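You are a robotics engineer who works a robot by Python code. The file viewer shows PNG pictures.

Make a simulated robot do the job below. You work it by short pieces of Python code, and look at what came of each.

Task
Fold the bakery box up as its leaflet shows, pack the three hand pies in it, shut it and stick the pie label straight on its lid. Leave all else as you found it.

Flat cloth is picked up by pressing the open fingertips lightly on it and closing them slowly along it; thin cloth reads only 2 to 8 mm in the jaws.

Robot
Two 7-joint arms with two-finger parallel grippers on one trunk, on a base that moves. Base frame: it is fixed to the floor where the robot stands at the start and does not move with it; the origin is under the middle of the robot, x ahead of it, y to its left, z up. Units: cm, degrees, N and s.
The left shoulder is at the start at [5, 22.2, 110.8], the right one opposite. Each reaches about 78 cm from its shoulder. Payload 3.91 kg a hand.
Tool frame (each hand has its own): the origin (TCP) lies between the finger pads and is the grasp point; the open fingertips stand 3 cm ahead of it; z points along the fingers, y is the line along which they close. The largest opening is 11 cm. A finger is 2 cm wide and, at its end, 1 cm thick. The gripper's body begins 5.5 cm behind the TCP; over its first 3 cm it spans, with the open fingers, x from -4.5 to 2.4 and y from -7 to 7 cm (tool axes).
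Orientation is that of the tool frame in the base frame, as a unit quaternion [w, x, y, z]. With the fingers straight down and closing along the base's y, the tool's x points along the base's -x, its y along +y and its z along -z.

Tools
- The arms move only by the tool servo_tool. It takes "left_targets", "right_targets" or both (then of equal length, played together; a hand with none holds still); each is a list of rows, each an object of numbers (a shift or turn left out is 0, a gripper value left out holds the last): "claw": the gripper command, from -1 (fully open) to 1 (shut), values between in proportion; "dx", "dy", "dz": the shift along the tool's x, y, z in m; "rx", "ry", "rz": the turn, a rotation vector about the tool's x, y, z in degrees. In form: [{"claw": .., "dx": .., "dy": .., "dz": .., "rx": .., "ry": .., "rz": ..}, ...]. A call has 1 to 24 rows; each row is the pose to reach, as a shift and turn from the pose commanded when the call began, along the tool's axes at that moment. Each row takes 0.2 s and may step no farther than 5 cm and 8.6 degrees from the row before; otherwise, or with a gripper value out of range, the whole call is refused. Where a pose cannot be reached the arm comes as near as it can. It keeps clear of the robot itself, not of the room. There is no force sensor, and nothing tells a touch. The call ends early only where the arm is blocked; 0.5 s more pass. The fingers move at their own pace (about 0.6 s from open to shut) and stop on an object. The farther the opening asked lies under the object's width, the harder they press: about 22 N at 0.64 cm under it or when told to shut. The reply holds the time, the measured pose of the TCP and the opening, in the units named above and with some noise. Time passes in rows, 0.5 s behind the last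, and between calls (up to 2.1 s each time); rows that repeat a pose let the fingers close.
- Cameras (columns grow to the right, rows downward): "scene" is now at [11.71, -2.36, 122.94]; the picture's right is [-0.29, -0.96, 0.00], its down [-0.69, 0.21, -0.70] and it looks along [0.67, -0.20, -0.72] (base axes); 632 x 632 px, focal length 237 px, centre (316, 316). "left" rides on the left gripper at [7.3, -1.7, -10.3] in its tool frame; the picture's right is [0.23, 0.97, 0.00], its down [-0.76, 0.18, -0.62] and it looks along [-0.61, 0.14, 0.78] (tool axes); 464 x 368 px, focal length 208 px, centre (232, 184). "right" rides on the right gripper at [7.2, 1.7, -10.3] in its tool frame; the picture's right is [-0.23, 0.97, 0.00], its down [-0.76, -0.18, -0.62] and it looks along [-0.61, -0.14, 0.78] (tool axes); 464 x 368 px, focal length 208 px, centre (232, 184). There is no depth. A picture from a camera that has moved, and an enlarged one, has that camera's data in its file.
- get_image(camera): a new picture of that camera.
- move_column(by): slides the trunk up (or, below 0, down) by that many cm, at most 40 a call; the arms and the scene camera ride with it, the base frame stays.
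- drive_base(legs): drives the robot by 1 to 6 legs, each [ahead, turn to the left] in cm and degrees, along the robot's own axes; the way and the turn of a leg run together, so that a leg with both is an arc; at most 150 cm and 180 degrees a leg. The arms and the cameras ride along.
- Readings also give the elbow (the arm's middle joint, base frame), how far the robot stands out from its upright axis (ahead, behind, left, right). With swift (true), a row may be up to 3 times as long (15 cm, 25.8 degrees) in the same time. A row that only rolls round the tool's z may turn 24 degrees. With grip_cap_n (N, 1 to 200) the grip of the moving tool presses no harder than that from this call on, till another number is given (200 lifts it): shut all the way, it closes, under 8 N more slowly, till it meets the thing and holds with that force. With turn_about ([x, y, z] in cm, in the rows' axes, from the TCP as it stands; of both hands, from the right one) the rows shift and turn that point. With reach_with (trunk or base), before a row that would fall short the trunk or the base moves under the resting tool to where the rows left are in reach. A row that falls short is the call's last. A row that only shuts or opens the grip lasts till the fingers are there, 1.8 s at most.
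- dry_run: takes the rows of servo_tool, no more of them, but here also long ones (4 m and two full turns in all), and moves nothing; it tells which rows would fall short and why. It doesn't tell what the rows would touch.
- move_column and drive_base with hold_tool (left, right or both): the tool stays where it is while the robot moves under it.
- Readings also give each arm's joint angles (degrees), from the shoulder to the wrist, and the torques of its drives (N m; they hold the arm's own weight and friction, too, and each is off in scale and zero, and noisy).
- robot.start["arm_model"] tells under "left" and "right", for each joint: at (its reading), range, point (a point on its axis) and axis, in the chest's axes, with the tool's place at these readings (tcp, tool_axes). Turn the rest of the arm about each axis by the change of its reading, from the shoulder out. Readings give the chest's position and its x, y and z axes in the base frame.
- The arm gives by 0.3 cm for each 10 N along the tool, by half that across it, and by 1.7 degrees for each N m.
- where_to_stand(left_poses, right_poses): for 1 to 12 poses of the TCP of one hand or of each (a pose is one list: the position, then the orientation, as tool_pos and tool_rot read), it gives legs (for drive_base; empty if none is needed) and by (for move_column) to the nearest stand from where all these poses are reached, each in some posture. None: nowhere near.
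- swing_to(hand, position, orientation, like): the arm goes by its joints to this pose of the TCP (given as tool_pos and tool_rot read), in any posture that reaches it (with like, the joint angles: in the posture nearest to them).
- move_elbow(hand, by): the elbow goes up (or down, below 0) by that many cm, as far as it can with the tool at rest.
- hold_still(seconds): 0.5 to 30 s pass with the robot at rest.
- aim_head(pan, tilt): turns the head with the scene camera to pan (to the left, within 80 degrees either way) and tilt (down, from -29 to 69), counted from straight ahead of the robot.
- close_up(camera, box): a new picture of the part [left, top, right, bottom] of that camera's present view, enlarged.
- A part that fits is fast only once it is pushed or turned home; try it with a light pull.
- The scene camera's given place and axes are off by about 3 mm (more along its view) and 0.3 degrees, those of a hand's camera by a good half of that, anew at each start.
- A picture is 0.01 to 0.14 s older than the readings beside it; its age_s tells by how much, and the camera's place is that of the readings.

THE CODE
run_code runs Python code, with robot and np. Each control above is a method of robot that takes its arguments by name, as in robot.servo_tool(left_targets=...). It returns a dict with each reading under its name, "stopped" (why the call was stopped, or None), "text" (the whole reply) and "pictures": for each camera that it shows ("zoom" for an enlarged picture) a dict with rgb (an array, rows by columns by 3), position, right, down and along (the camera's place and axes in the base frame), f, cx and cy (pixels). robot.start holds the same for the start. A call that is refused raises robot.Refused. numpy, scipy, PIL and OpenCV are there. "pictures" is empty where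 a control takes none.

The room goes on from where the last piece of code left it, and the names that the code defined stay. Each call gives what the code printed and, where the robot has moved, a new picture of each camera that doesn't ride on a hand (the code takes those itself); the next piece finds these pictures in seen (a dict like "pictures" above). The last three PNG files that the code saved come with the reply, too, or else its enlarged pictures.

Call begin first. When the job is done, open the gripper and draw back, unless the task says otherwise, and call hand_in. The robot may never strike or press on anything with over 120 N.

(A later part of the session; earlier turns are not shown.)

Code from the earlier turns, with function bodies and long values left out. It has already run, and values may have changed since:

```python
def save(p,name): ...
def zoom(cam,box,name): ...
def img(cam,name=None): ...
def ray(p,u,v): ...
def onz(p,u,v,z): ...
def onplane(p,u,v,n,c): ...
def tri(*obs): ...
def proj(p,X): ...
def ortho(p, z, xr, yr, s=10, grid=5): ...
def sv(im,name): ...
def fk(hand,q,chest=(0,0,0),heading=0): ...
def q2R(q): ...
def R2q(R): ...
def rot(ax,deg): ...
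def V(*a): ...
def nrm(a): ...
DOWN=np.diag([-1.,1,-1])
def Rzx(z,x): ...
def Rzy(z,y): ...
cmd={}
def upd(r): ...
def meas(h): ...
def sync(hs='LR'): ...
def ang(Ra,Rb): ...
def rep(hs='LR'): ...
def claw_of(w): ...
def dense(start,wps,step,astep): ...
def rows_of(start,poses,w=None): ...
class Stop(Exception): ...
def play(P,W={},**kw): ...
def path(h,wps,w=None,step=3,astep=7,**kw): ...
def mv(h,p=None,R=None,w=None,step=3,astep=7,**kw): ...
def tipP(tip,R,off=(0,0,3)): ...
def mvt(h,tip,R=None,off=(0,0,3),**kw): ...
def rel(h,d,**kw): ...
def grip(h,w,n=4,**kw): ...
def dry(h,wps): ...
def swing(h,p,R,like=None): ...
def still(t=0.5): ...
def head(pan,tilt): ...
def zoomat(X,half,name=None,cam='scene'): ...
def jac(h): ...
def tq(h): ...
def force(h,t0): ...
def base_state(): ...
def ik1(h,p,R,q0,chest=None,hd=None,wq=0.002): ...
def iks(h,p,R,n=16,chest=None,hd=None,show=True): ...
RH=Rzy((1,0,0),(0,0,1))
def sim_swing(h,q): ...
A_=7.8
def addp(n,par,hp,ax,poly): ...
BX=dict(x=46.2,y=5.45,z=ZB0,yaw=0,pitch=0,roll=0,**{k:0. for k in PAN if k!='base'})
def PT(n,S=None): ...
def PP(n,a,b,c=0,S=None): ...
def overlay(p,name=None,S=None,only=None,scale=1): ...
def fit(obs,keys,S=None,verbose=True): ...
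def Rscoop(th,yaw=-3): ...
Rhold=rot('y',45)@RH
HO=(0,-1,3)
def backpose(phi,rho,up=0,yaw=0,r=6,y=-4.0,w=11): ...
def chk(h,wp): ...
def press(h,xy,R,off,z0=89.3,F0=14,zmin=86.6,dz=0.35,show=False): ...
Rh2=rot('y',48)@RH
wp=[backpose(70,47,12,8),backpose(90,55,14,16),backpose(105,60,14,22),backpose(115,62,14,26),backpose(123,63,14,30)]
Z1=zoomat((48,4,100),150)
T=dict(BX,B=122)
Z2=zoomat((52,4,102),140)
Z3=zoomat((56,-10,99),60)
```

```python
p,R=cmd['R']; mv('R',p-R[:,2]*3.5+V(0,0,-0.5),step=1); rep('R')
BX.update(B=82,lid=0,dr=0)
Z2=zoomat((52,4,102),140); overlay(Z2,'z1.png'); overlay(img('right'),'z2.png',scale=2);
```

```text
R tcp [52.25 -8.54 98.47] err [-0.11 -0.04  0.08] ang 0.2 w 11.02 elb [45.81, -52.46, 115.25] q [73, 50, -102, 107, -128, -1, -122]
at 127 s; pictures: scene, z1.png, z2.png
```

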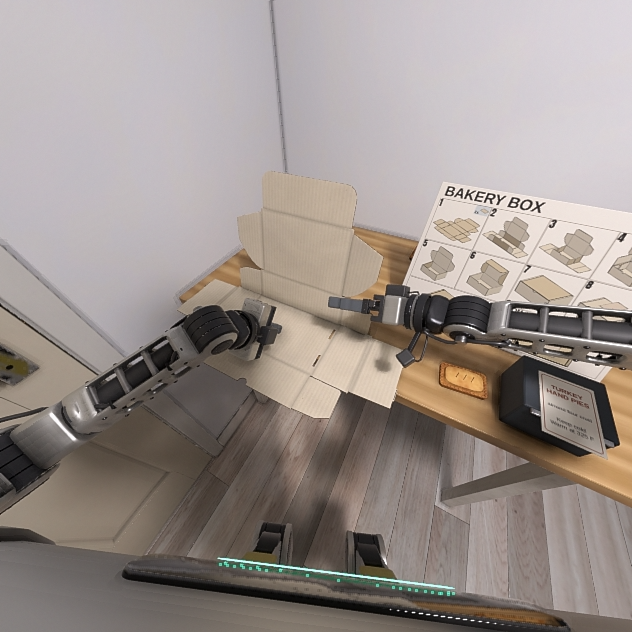

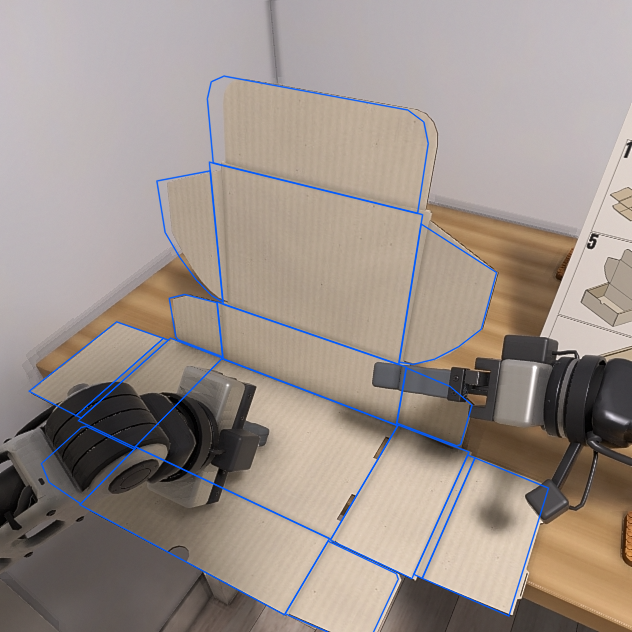

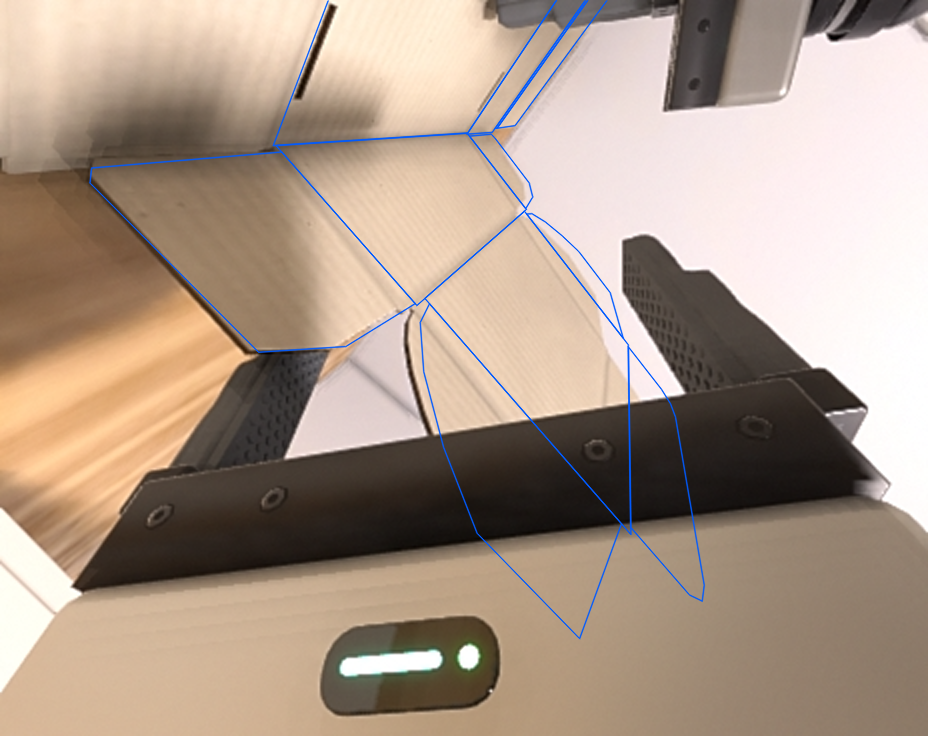

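```python
wp=[backpose(70,47,8,10,y=-6),backpose(90,55,10,18,y=-4.6),backpose(110,60,10,26,y=-4),backpose(123,63,10,32),backpose(132,63,10,36,r=6.2)]
path('R',wp,step=1,astep=4); rep()
Z1=zoomat((48,4,100),150); overlay(Z1,'z1.png',dict(BX,B=132)); overlay(img('right'),'z2.png',dict(BX,B=132),scale=2)
path('R',[backpose(115,62,10,30),backpose(95,58,10,22,y=-5.5),backpose(65,50,10,14,y=-7.5)],step=1,astep=4); rep('R')
Z2=zoomat((52,4,102),140); overlay(Z2,'z3.png',dict(BX,B=86));
```

```text
L tcp [43.67  8.06 90.82] err [-0.07  0.06  0.92] ang 1.0 w 0.01 elb [5.3, 20.56, 99.23] q [19, 38, -41, 119, 21, -66, -60]
R tcp [46.72 -8.03 95.85] err [ 0.43 -0.    0.25] ang 1.3 w 11.02 elb [48.52, -47.31, 118.82] q [86, 38, -127, 95, -150, -34, -119]
R tcp [52.4  -9.5  97.68] err [-0.01 -0.08  0.1 ] ang 0.1 w 11.02 elb [47.05, -51.25, 117.95] q [83, 47, -118, 102, -135, -16, -116]
at 132 s; pictures: scene, z1.png, z2.png, z3.png
```

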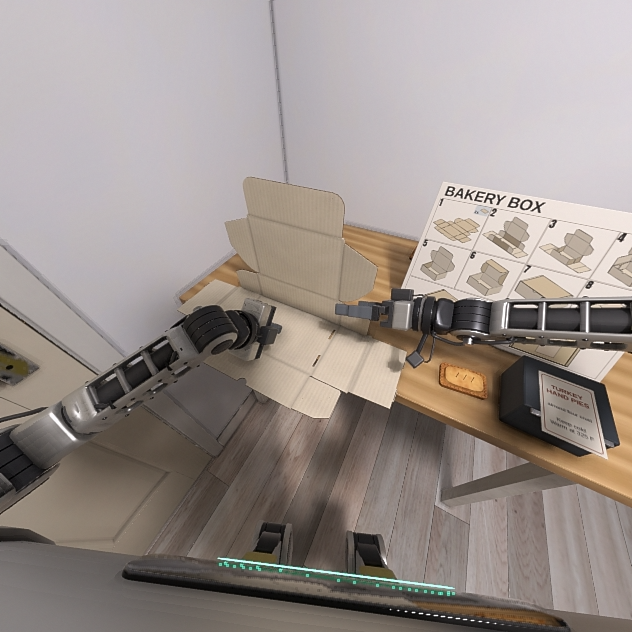

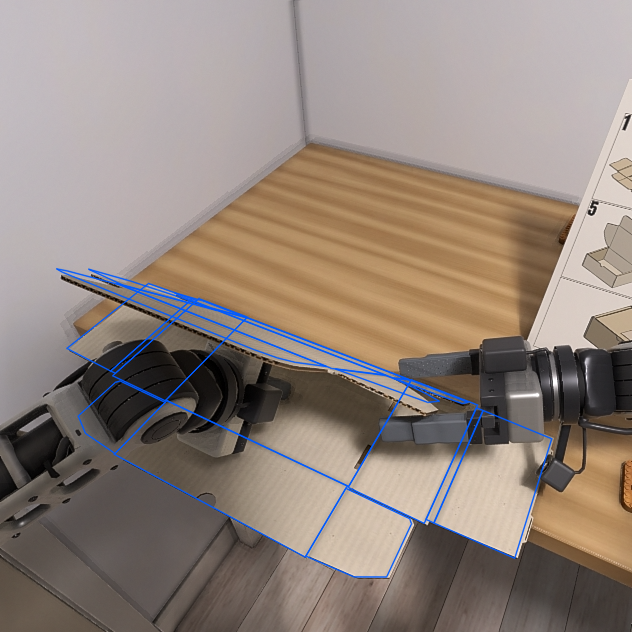

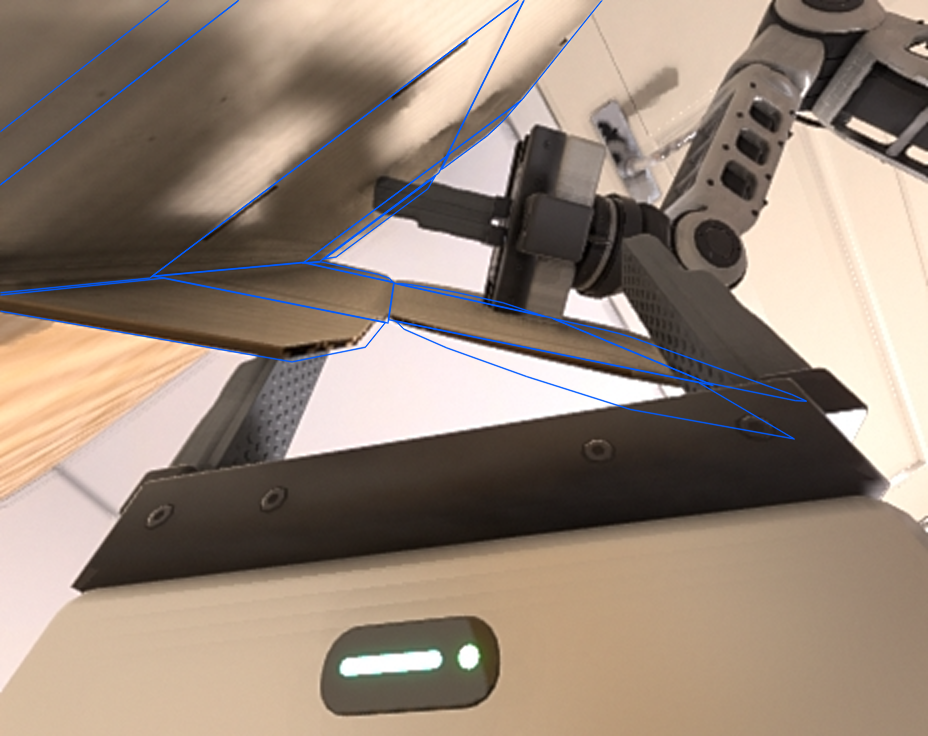

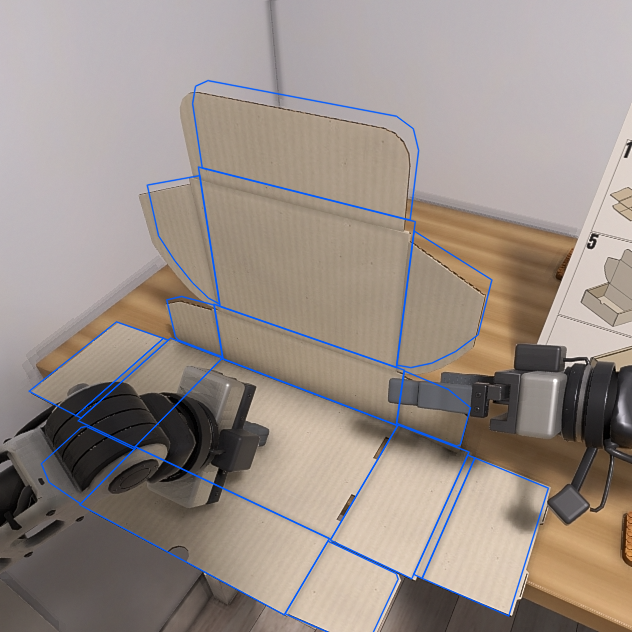

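```python
BX.update(B=90,lid=0,dr=3)
fit([(Z2,'lid',(15.8,10.9),(216,308)),(Z2,'lid',(31.2,-10.9),(409,232)),(Z2,'lid',(31.2,10.9),(190,180)),(Z2,'dl',(28,18),(139,195)),(Z2,'dr',(28,-18),(486,294))],['B','dr'])
p,R=cmd['R']; mv('R',p-R[:,2]*6+V(0,0,1),step=2); rep('R')
Rp=Rzx((0.68,0.42,-0.6),(-1,0,-0.3)); print(Rp)
def bw(phi,r=6.3,y=-2): return V(54.15+r*np.cos(np.radians(phi)),y,88.2+r*np.sin(np.radians(phi)))
wp=[(cmd['R'][0]+V(-2,0,5),cmd['R'][1]),(tipP((50,-6,99),Rp),Rp),(tipP(bw(110),Rp),Rp),(tipP(bw(50),Rp),Rp)]
chk('R',wp)
```

```text
{'B': 90.3, 'dr': 4.09} res [ 1.  1. -2. -1. -4. -6. -2. -4. -2. -1.]
R tcp [ 52.5  -15.17 100.48] err [ 0.09 -0.02  0.14] ang 0.1 w 11.02 elb [45.14, -55.71, 122.53] q [95, 56, -129, 109, -140, -21, -110]
[[-0.72 -0.14  0.68]
 [ 0.23  0.88  0.42]
 [-0.66  0.46 -0.6 ]]
right hand would fall short: row 2, 3, 4 (row 2: joint 5 at its end (1 is at the shoulder); short by 3.4 cm and 22.0 degrees; another posture of the arm reaches the last pose; with reach_with the robot looks for a place from which the rows are in reach)
[ 106.   60. -132.  118. -140.  -16. -105.] 0.0 elb [ 44. -57. 125.] wrist [ 50. -33. 111.] cam [ 45. -26. 104.]
[  92.   21. -113.  124. -155.   81.  -37.] 0.0 elb [ 49. -38. 122.] wrist [ 35. -15. 112.] cam [ 36.  -8. 103.]
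[  86.   15. -115.  110. -159.   75.  -37.] 0.0 elb [ 49. -35. 119.] wrist [ 37. -11. 107.] cam [38. -4. 98.]
[  86.   18. -116.  100. -159.   63.  -41.] 0.0 elb [ 49. -36. 119.] wrist [ 43. -11. 106.] cam [44. -4. 97.]
at 133 s; pictures: scene
```

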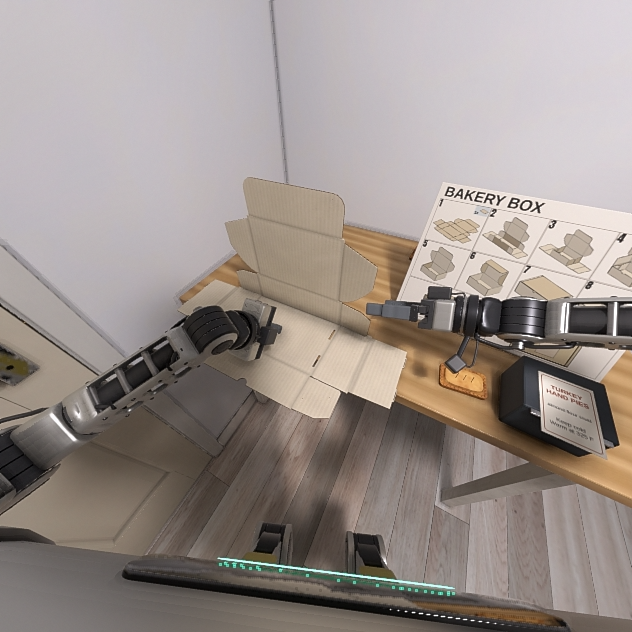

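```python
grip('R',0,1); mv('R',(47,-20,108)); rep('R')
q,e,pts=ik1('R',V(44,-12,103),DOWN,np.array([90,30,-105,100,-95,75,-100.])); print(q,e,pts[3]); sim_swing('R',q)
chk('R',[((45,-16,105),DOWN),((45,-2,98),DOWN),((47,0,91),DOWN)])
```

```text
R tcp [ 47.17 -19.92 108.07] err [0.17 0.08 0.07] ang 0.4 w 0.0 elb [38.8, -62.39, 126.53] q [124, 71, -148, 128, -156, -16, -90]
[ 98.17  25.15 -99.07 108.31 -84.68  82.43 -76.09] 0.00048203984399232175 [ 48.94 -40.22 125.61]
  tcp [ 47. -20. 108.] z [ 0.   1.  -0.3] elb [ 39. -63. 127.]
  tcp [ 53. -18. 107.] z [ 0.2  0.9 -0.5] elb [ 42. -59. 128.]
  tcp [ 56. -15. 105.] z [ 0.3  0.7 -0.6] elb [ 45. -55. 129.]
  tcp [ 55. -14. 103.] z [ 0.3  0.5 -0.8] elb [ 47. -50. 128.]
  tcp [ 51. -12. 102.] z [ 0.2  0.3 -0.9] elb [ 48. -45. 127.]
  tcp [ 44. -12. 103.] z [-0.  0. -1.] elb [ 49. -40. 126.]
right hand would fall short: row 1 (row 1: joint 3, 5 at its end (1 is at the shoulder); short by 5.1 cm and 84.0 degrees; another posture of the arm reaches the last pose; with reach_with the robot looks for a place from which the rows are in reach)
[ 124.   26. -124.  114.  -67.   63.  -85.] 0.0 elb [ 45. -42. 136.] wrist [ 45. -16. 124.] cam [ 38. -14. 115.]
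[ 107.   -1. -122.   83.  -66.   62.  -85.] 0.0 elb [ 45. -28. 130.] wrist [ 45.  -2. 117.] cam [ 38.  -0. 108.]
[  97.   -6. -126.   70.  -69.   59.  -91.] 0.0 elb [ 45. -25. 124.] wrist [ 47.  -0. 110.] cam [ 40.   2. 101.]
at 136 s; pictures: scene
```

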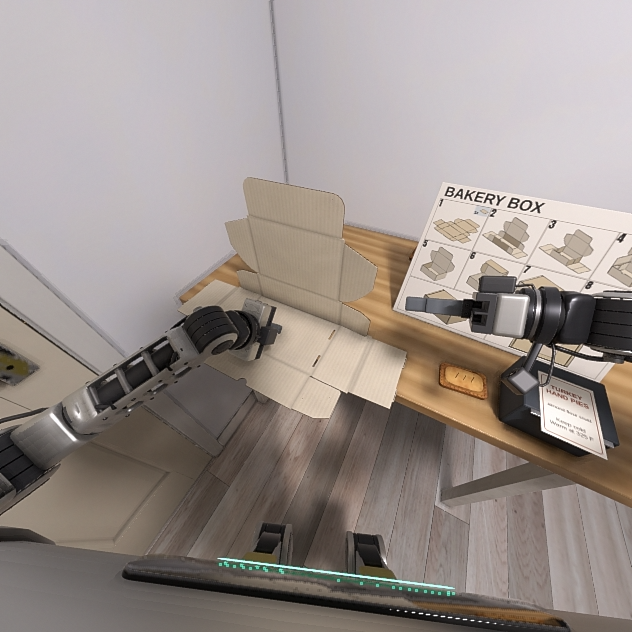

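```python
q,e,pts=ik1('R',V(42,-21,106),DOWN,np.array([100,35,-102,115,-85,80,-76.])); print(q,e,pts[3]); sim_swing('R',q)
swing('R',(42,-21,106),DOWN,q); rep('R')
mvt('L',(45,8,90.5),Rh2,HO,step=1); mvt('L',(48,13,93),Rhold,HO)
mvt('R',(46,-1.5,96),DOWN); rep()
tR=press('R',(46,-1.5),DOWN,(0,0,3),F0=12); rep()
```

```text
[105.01  42.45 -99.59 126.54 -80.72  84.   -75.64] 0.0001910626953299914 [ 47.2  -49.27 127.68]
  tcp [ 47. -20. 108.] z [ 0.   1.  -0.3] elb [ 39. -63. 127.]
  tcp [ 51. -18. 108.] z [ 0.2  0.9 -0.4] elb [ 41. -60. 128.]
  tcp [ 53. -17. 107.] z [ 0.3  0.7 -0.6] elb [ 43. -58. 128.]
  tcp [ 51. -17. 105.] z [ 0.3  0.5 -0.8] elb [ 44. -55. 128.]
  tcp [ 47. -19. 105.] z [ 0.2  0.3 -0.9] elb [ 46. -52. 128.]
  tcp [ 42. -21. 106.] z [-0. -0. -1.] elb [ 47. -49. 128.]
R tcp [ 41.98 -21.05 105.95] err [-0.02 -0.05 -0.05] ang 0.0 w 0.0 elb [47.76, -49.14, 127.08] q [103, 43, -98, 127, -82, 85, -75]
L tcp [46.62 13.01 95.87] err [0.03 0.01 0.04] ang 0.2 w 0.01 elb [7.01, 22.68, 101.63] q [26, 41, -36, 115, 32, -67, -65]
R tcp [45.94 -1.18 98.9 ] err [-0.06  0.32 -0.1 ] ang 0.0 w 0.0 elb [47.56, -29.9, 122.73] q [92, 5, -101, 81, -86, 80, -83]
press z 87.35 err [-0.03 -0.03  1.03] F [  0.57   7.24 -18.86]
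L tcp [46.55 12.78 95.87] err [-0.04 -0.22  0.04] ang 0.2 w 0.01 elb [7.34, 22.33, 101.84] q [26, 41, -36, 115, 32, -67, -65]
R tcp [45.97 -1.53 91.38] err [-0.03 -0.03  1.03] ang 0.2 w 0.0 elb [46.87, -29.02, 118.64] q [85, 3, -106, 77, -92, 73, -84]
at 147 s; pictures: scene
```

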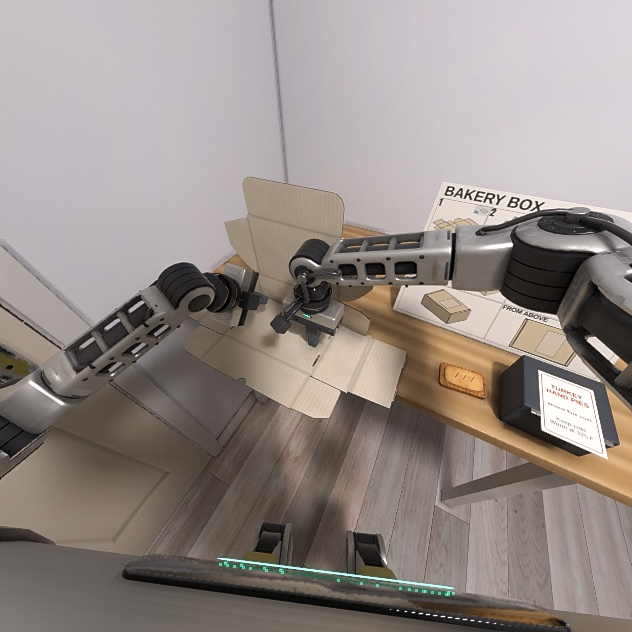

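```python
def bw(phi,r=6.0,y=12): return V(54.15+r*np.cos(np.radians(phi)),y,88.27+r*np.sin(np.radians(phi)))
def pushback(phi):
    path('L',[(tipP(bw(f),Rhold),Rhold) for f in (115,100,85,70,58,phi)],step=1); rep('L')
    path('L',[(tipP(bw(f),Rhold),Rhold) for f in (70,90,115)]+[(tipP((48,13,94),Rhold),Rhold)],step=1.5)
pushback(48)
Z2=zoomat((52,4,102),140); overlay(Z2,'z1.png',dict(BX,B=86));
```

```text
L tcp [56.13 12.05 94.88] err [0.09 0.05 0.03] ang 0.1 w 0.01 elb [15.83, 19.32, 101.73] q [39, 27, -41, 92, 31, -63, -71]
at 153 s; pictures: scene, z1.png
```

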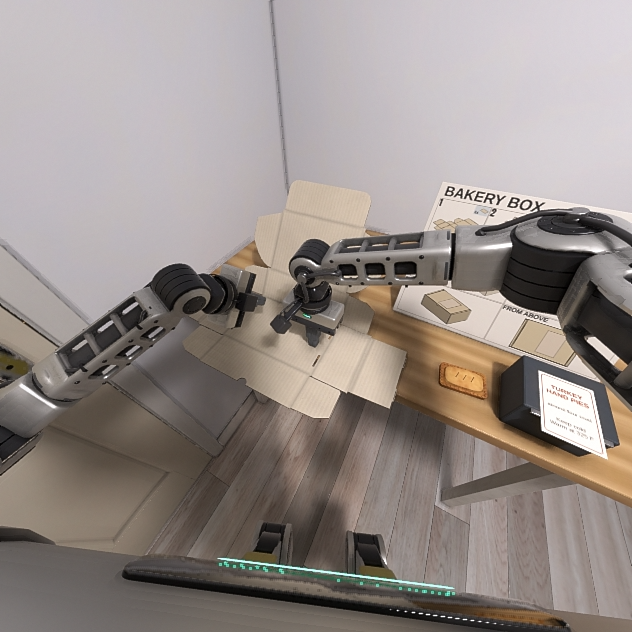

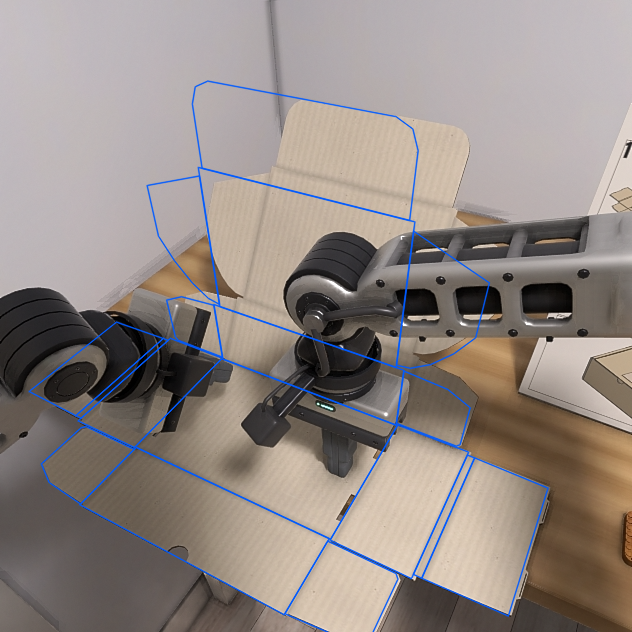

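```python
fit([(Z2,'lid',(15.8,10.9),(243,297)),(Z2,'lid',(31.2,-10.9),(457,208)),(Z2,'lid',(31.2,10.9),(273,166)),(Z2,'dl',(28,18),(214,182))],['B'])
mvt('R',(46,-1.5,92),DOWN,step=1.5); mv('R',(42,-21,106),DOWN,w=11)
mvt('L',(45,8,92),Rh2,HO); tL=press('L',(45,8),Rh2,HO)
p1,R1_=backpose(35,30,8,6,y=-15.5); p0=p1+V(-3,-3,8)
q,e,pts=ik1('R',p0,R1_,np.array([90,55,-120,110,-125,-15,-100.])); print(q,e,pts[3]); sim_swing('R',q)
swing('R',p0,R1_,q); rep()
mv('R',p1,R1_); rep('R')
Z2=zoomat((52,-4,98),120); overlay(Z2,'z1.png'); overlay(img('right'),'z2.png',scale=2);
```

```text
{'B': 53.97} res [-0.  1. -0. -0. -0. -2.  2. -2.]
press z 87.00 err [-0.04  0.16  1.09] F [ -1.49  -2.   -15.73]
[ 117.31   64.03 -145.    117.14 -144.53  -18.72  -78.19] 0.0026759624998876244 [ 41.48 -59.66 126.55]
  tcp [ 42. -21. 106.] z [-0.  0. -1.] elb [ 47. -49. 127.]
  tcp [ 47. -18. 104.] z [ 0.1  0.3 -1. ] elb [ 46. -51. 127.]
  tcp [ 52. -16. 104.] z [ 0.2  0.5 -0.8] elb [ 45. -54. 127.]
  tcp [ 55. -16. 105.] z [ 0.3  0.7 -0.6] elb [ 44. -56. 127.]
  tcp [ 56. -17. 105.] z [ 0.2  0.8 -0.5] elb [ 43. -58. 127.]
  tcp [ 53. -20. 105.] z [ 0.1  0.9 -0.3] elb [ 41. -60. 127.]
L tcp [43.7   8.16 90.99] err [-0.04  0.16  1.09] ang 1.3 w 0.01 elb [5.55, 20.67, 99.28] q [19, 38, -41, 119, 21, -66, -59]
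R tcp [ 53.04 -19.58 105.03] err [-0.09 -0.02  0.09] ang 0.1 w 11.01 elb [41.34, -59.58, 126.6] q [117, 64, -145, 117, -145, -19, -78]
R tcp [ 55.96 -16.49  96.93] err [-0.17  0.07 -0.01] ang 0.2 w 11.01 elb [45.33, -55.03, 120.62] q [91, 55, -129, 102, -137, -22, -90]
at 165 s; pictures: scene, z1.png, z2.png
```

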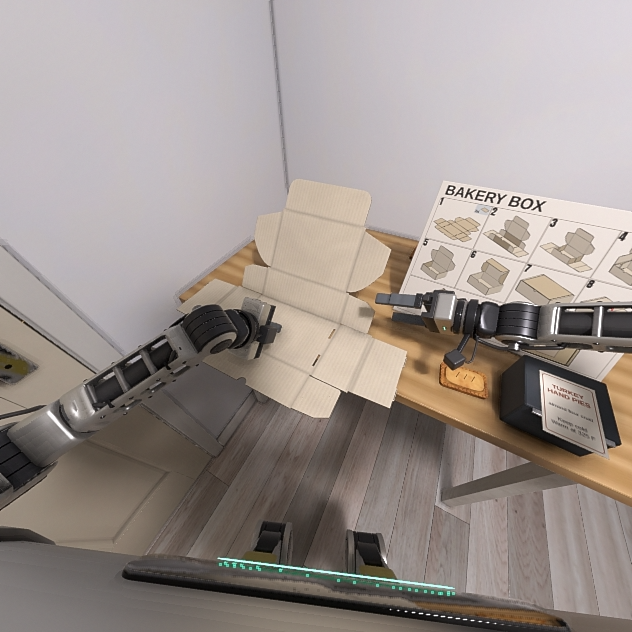

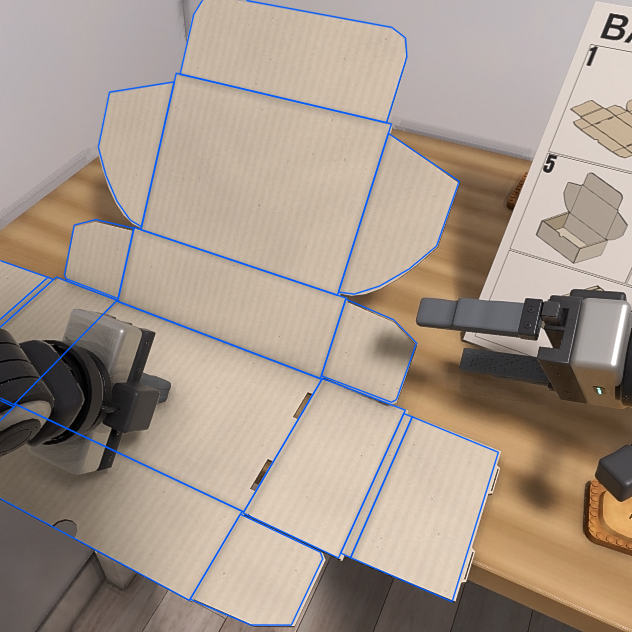

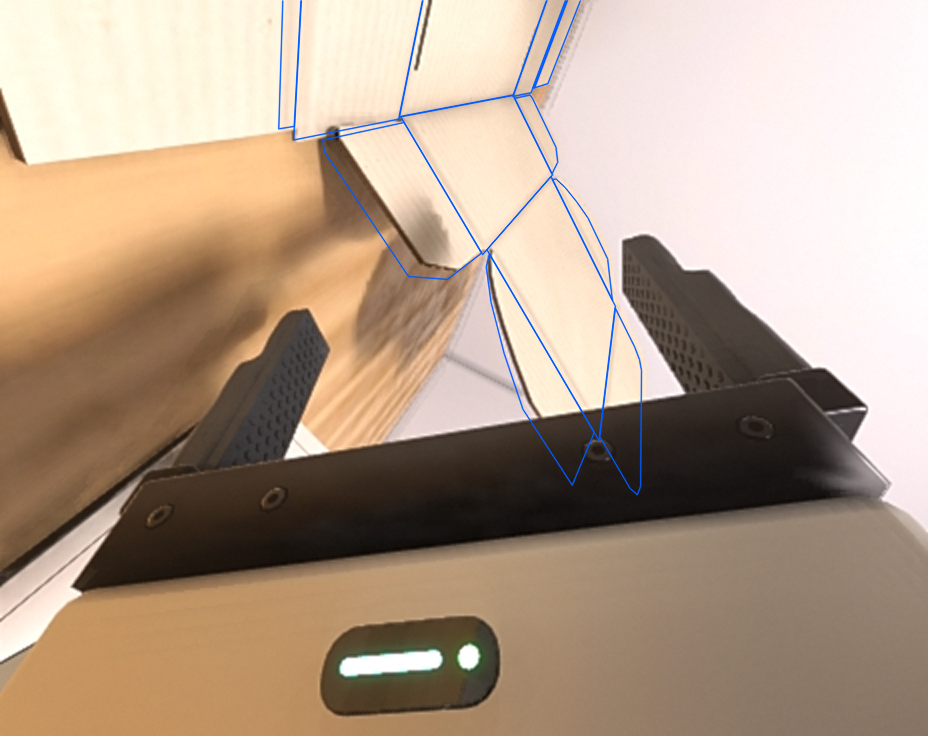

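```python
wp=[backpose(35,30,6,6,y=-5.5),backpose(55,42,6,10,y=-5),backpose(70,47,8,12,y=-4.8),backpose(90,55,10,18,y=-4.6),backpose(110,60,10,26,y=-4),backpose(121,63,10,32),backpose(128,63,10,35,r=6.2)]
path('R',wp,step=1.2,astep=4); rep()
path('R',[backpose(115,62,10,30),backpose(95,58,10,22,y=-5.5),backpose(65,50,10,14,y=-7.5),backpose(65,50,10,14,y=-14)],step=1,astep=4); rep('R')
Z2=zoomat((52,4,102),140); overlay(Z2,'z1.png',dict(BX,B=86));
```

```text
L tcp [43.67  8.16 90.99] err [-0.07  0.16  1.09] ang 1.3 w 0.01 elb [5.41, 20.71, 99.52] q [19, 38, -41, 118, 21, -66, -59]
R tcp [46.77 -8.02 96.02] err [ 0.22 -0.06  0.14] ang 1.0 w 11.01 elb [48.34, -47.38, 118.84] q [85, 38, -126, 95, -150, -34, -118]
R tcp [ 52.5  -15.9   97.63] err [0.09 0.02 0.05] ang 0.3 w 11.01 elb [44.77, -55.88, 120.34] q [88, 57, -126, 106, -142, -23, -111]
at 175 s; pictures: scene, z1.png
```

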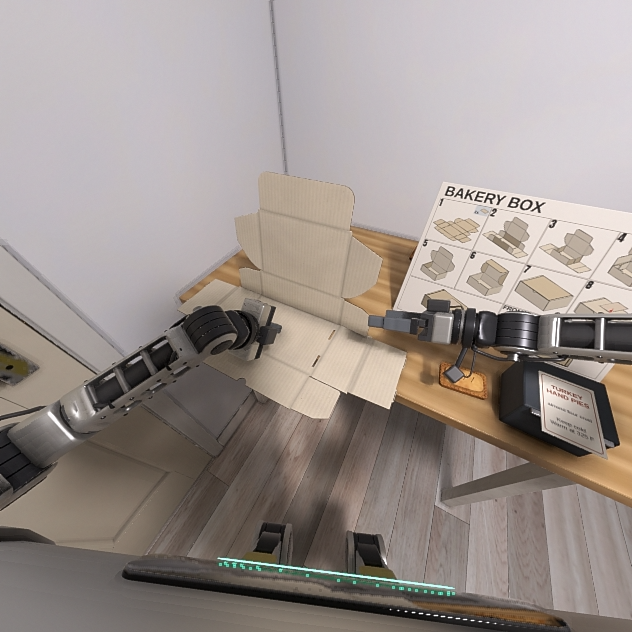

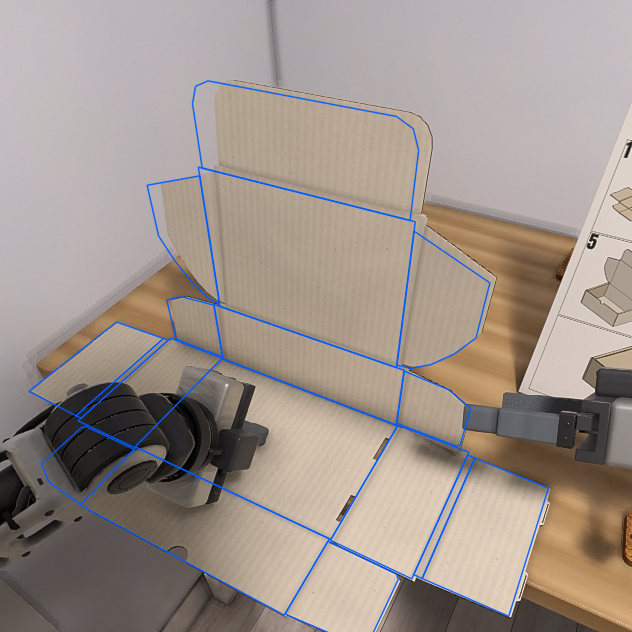

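```python
fit([(Z2,'lid',(15.8,10.9),(226,302)),(Z2,'lid',(31.2,-10.9),(426,214)),(Z2,'lid',(31.2,10.9),(214,165)),(Z2,'dl',(28,18),(162,183))],['B'])
wp=[backpose(65,50,10,14,y=-6),backpose(90,55,10,18,y=-4.6),backpose(110,60,10,26,y=-4),backpose(122,63,10,32),backpose(131.5,63,10,36,r=6.2)]
path('R',wp,step=1.2,astep=4); rep()
path('R',[backpose(115,62,10,30),backpose(95,58,10,22,y=-5.5),backpose(70,50,10,14,y=-8),backpose(70,50,10,14,y=-14)],step=1,astep=4); rep('R')
Z2=zoomat((52,4,102),140); overlay(Z2,'z1.png',dict(BX,B=86));
```

```text
{'B': 80.46} res [-2.  2. -1. -1. -1. -4. -2. -3.]
L tcp [43.65  8.15 90.99] err [-0.09  0.15  1.09] ang 1.3 w 0.01 elb [5.17, 20.46, 99.6] q [19, 38, -41, 118, 21, -65, -59]
R tcp [46.65 -8.12 95.58] err [ 0.32 -0.09 -0.06] ang 1.2 w 11.01 elb [48.34, -47.2, 118.76] q [85, 38, -127, 94, -150, -35, -119]
R tcp [ 52.08 -16.04  97.7 ] err [ 0.16 -0.12 -0.08] ang 0.3 w 11.01 elb [44.57, -55.78, 120.44] q [88, 57, -126, 107, -142, -22, -112]
at 182 s; pictures: scene, z1.png
```

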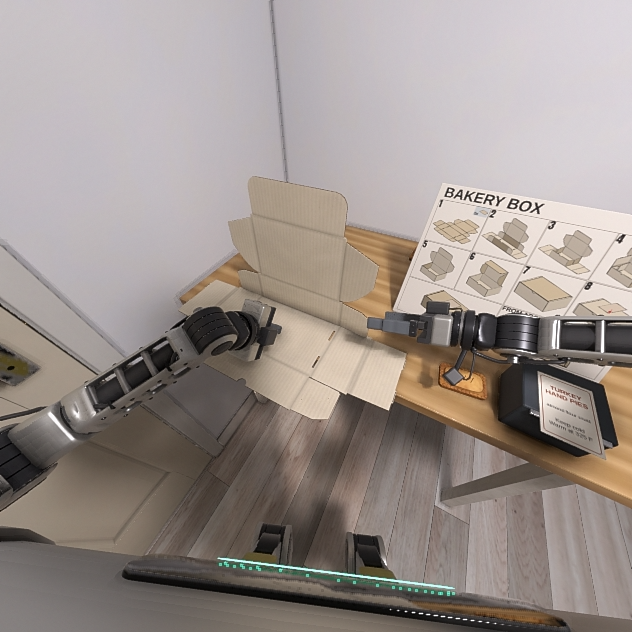

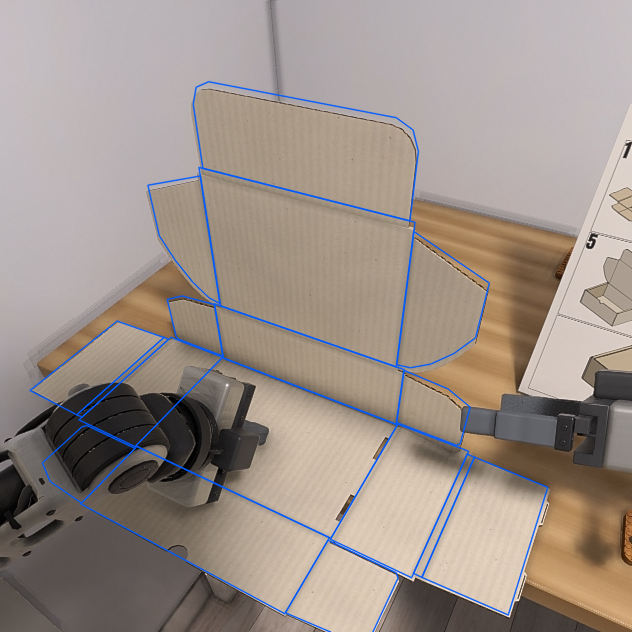

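```python
BX.update(B=87,dr=3,eBr=8)
mv('R',(47,-20,106),w=0)
q,e,pts=ik1('R',V(42,-21,106),DOWN,np.array([100,35,-102,115,-85,80,-76.])); swing('R',(42,-21,106),DOWN,q)
mvt('L',(45,8,91),Rh2,HO,step=1); path('L',[((42,10,97),rot('y',30)@RH),((38,10,96.5),RH),((33,10,93),RH)]); rep('L')
path('L',[((25.5,9,92),RH),((25.5,9,86.3),RH),((29.2,9,86.3),RH)]); rep('L')
mvt('R',(45.7,-0.5,96),DOWN); tR=press('R',(45.7,-0.5),DOWN,(0,0,3),F0=15); rep()
Z2=zoomat((42,6,90),110); overlay(Z2,'z1.png'); overlay(img('left'),'z2.png',scale=2);
```

```text
L tcp [33.03 10.   93.1 ] err [0.03 0.   0.1 ] ang 0.2 w 0.01 elb [-14.3, 7.05, 98.1] q [-35, 24, -5, 122, -26, 8, -48]
L tcp [29.35  9.2  86.32] err [0.15 0.2  0.02] ang 0.2 w 0.01 elb [-15.13, 1.92, 97.83] q [-39, 15, -1, 110, -27, 24, -54]
press z 87.35 err [ 0.06 -0.03  0.93] F [ -0.33   5.28 -20.23]
L tcp [29.17  9.18 86.39] err [-0.03  0.18  0.09] ang 0.2 w 0.01 elb [-15.08, 1.63, 97.7] q [-39, 15, -1, 110, -27, 24, -54]
R tcp [45.76 -0.53 91.28] err [ 0.06 -0.03  0.93] ang 0.3 w 0.0 elb [46.62, -27.98, 118.37] q [86, 1, -106, 75, -90, 73, -84]
at 198 s; pictures: scene, z1.png, z2.png
```

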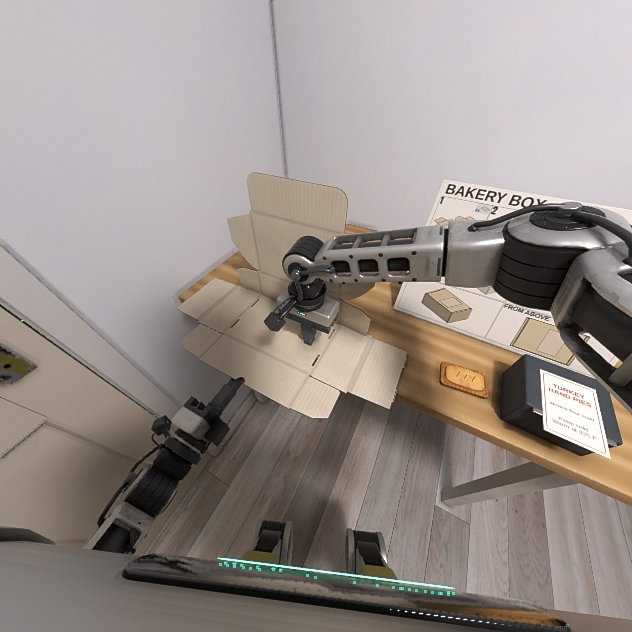

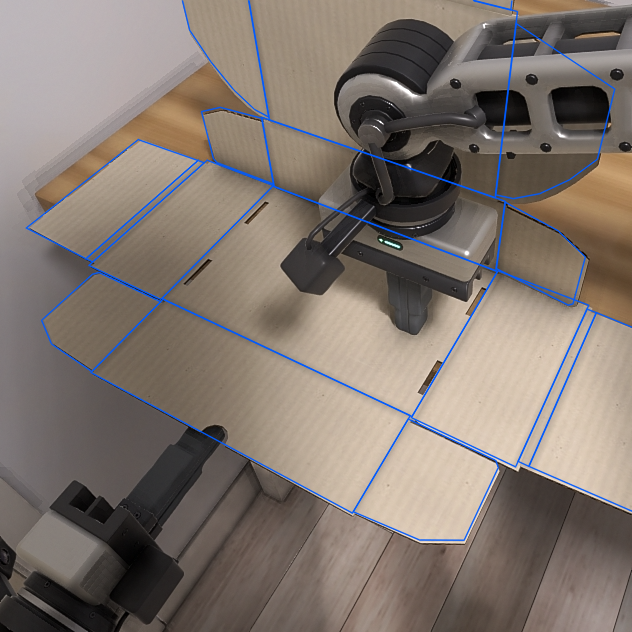

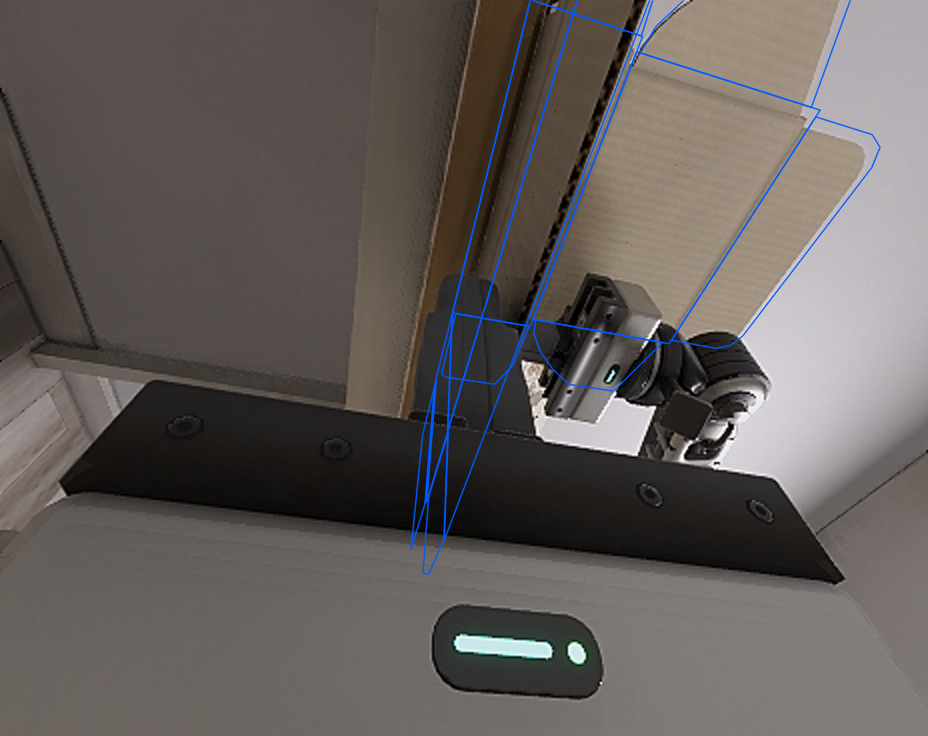

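```python
def fw(phi,r=6.0,y=11,hx=38.55):
    a=np.radians(phi); c=V(hx-r*np.cos(a)-0.15*np.sin(a),y,88.15+r*np.sin(a)-0.15*np.cos(a))
    o=np.clip((90-phi)/15,-1,1)*0.85
    return tipP(c,RH,(0,o,3)),RH
mv('L',(29.4,11,86.3))
path('L',[fw(f) for f in (0,15,30,45,60,75,90,105,115,125)],step=1); rep()
Z1=zoomat((42,6,92),100); overlay(Z1,'z1.png',dict(BX,F=125))
path('L',[fw(f) for f in (110,95,80,65)],step=1)
Z2=zoomat((42,6,92),100); overlay(Z2,'z2.png',dict(BX,F=84));overlay(img('left'),'z3.png',dict(BX,F=84),scale=2);
```

```text
L tcp [38.77 10.97 94.4 ] err [-0.1  -0.03  0.4 ] ang 0.4 w 0.01 elb [-8.75, 10.75, 95.96] q [-21, 28, -12, 118, -25, -1, -44]
R tcp [45.86 -0.35 91.23] err [0.16 0.15 0.88] ang 0.6 w 0.0 elb [46.62, -27.98, 118.37] q [86, 1, -106, 75, -90, 73, -84]
at 205 s; pictures: scene, z1.png, z2.png, z3.png
```

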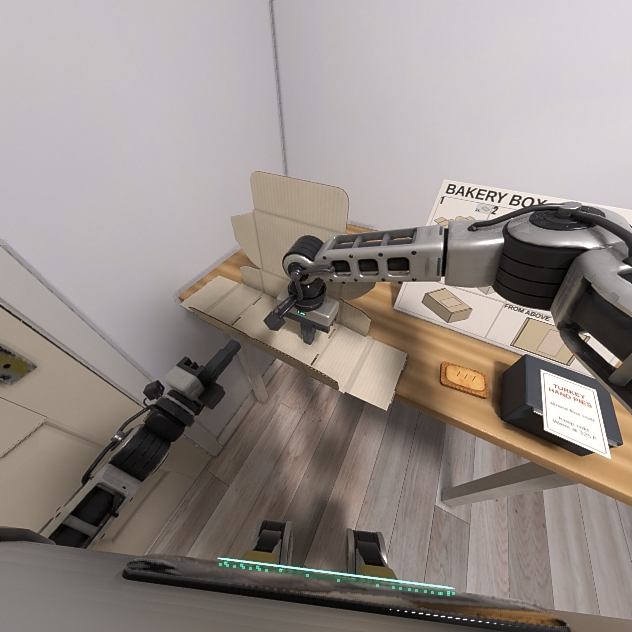

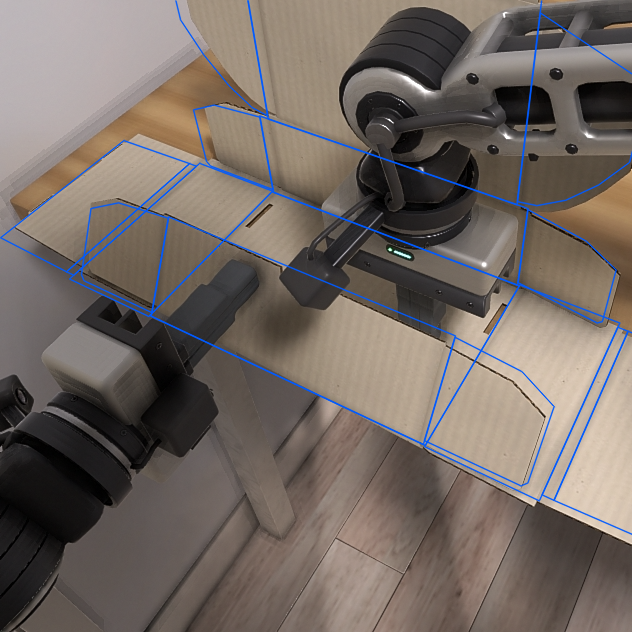

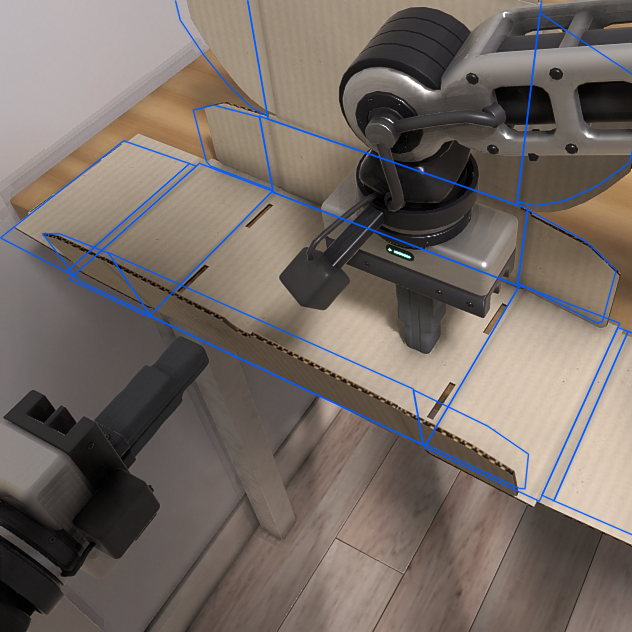

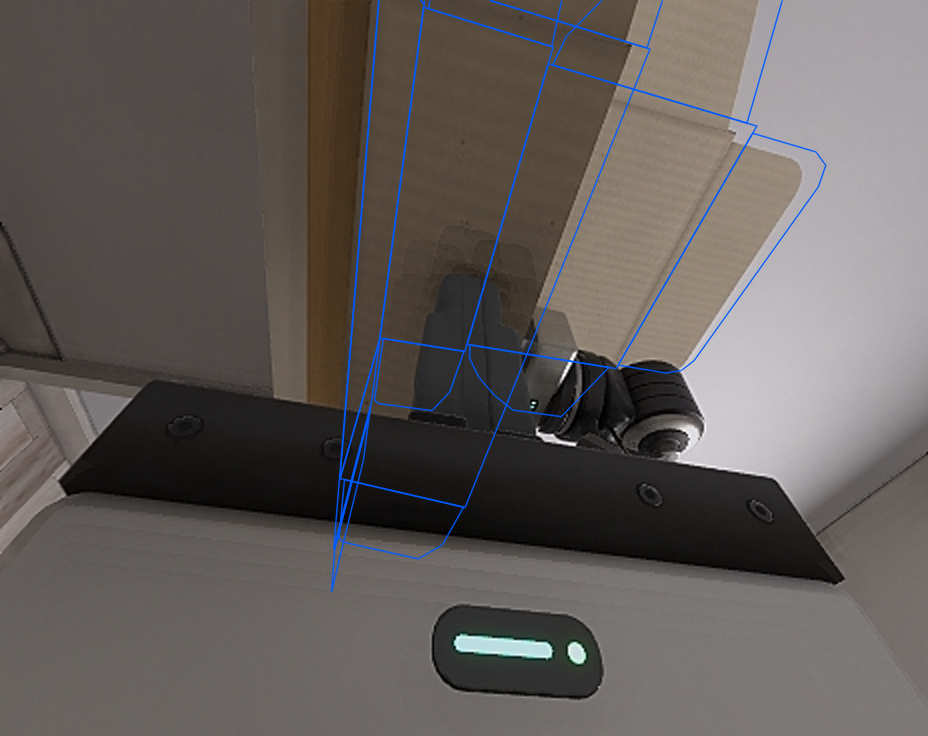

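```python
BX['F']=76
fit([(Z2,'base',(4.1,11.37),(260,215)),(Z2,'base',(4.1,-11.37),(495,319)),(Z2,'base',(-4.1,-11.37),(441,401)),(Z2,'Il',(7.2,28.65),(136,134)),(Z2,'Sr',(-7.9,-20.1),(534,506)),(Z2,'eFl',(-14,19.05),(43,235)),(Z2,'eFr',(-14,-19.05),(514,474)),(Z2,'F',(-14.6,0),(242,333))],['x','y','yaw','F'])
T=dict(BX,F=120); fit([(Z1,'eFr',(-14,-19.05),(545,418)),(Z1,'eFl',(-14,19.05),(92,206))],['F'],T)
hx=PP('base',-A_,3.5)[0]; print(hx)
overlay(Z2,'z1.png');
```

```text
{'x': 46.64, 'y': 7.37, 'yaw': -2.86, 'F': 74.9} res [-1.  1.  0.  0.  1. -0.  1. -0. -1. -0. -1. -1. -0. -0.  2.  1.]
{'F': 116.45} res [ 1. -1. -2. -4.]
39.023729586475596
at 205 s; pictures: z1.png
```

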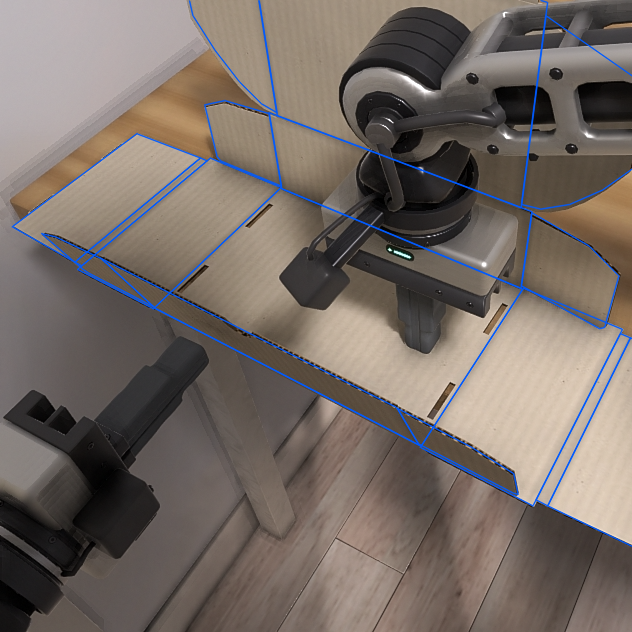

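```python
hx=PP('base',-A_,-2.5)[0]
path('L',[fw(f,y=4.8,hx=hx) for f in (60,75,90,105,115,125,132)],step=1); rep()
Z1=zoomat((42,6,92),100); overlay(Z1,'z1.png',dict(BX,F=128))
path('L',[fw(f,y=4.8,hx=hx) for f in (115,100,85,70)],step=1)
Z2=zoomat((42,6,92),100); overlay(Z2,'z2.png',dict(BX,F=87));
```

```text
L tcp [39.62  4.73 93.76] err [-0.01 -0.07  0.2 ] ang 0.2 w 0.01 elb [-8.54, 5.62, 94.28] q [-22, 18, -18, 119, -31, -4, -50]
R tcp [45.85 -0.35 91.23] err [0.15 0.15 0.88] ang 0.7 w 0.0 elb [46.62, -27.98, 118.37] q [86, 1, -106, 75, -90, 73, -84]
at 211 s; pictures: scene, z1.png, z2.png
```

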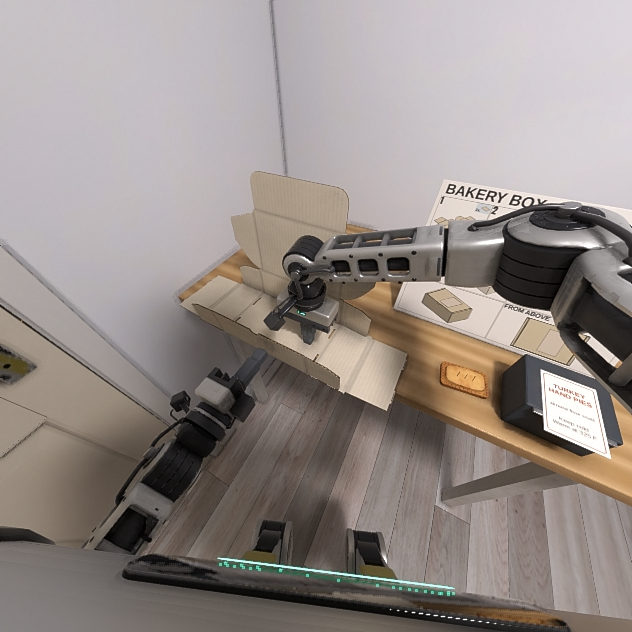

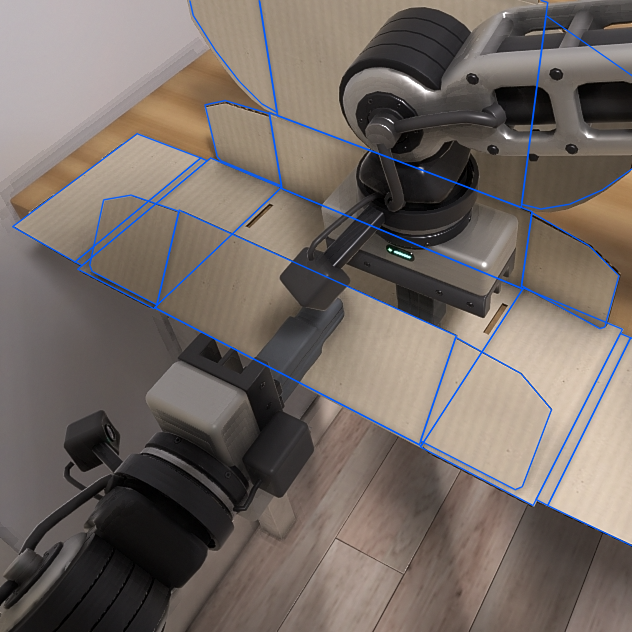

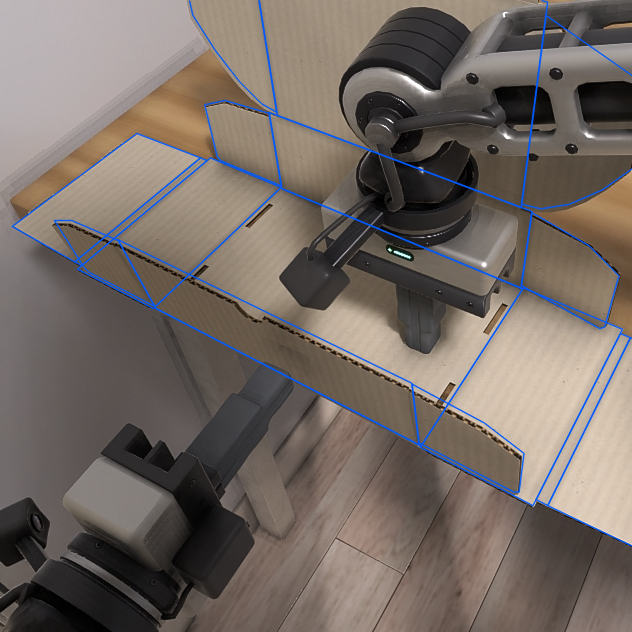

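```python
BX['F']=85.5
from matplotlib.path import Path as MPath
```

```text
Traceback (most recent call last):
  File "code58", line 2, in <module>
    from matplotlib.path import Path as MPath
ModuleNotFoundError: No module named 'matplotlib'
at 211 s; pictures: none, as the robot has not moved
```

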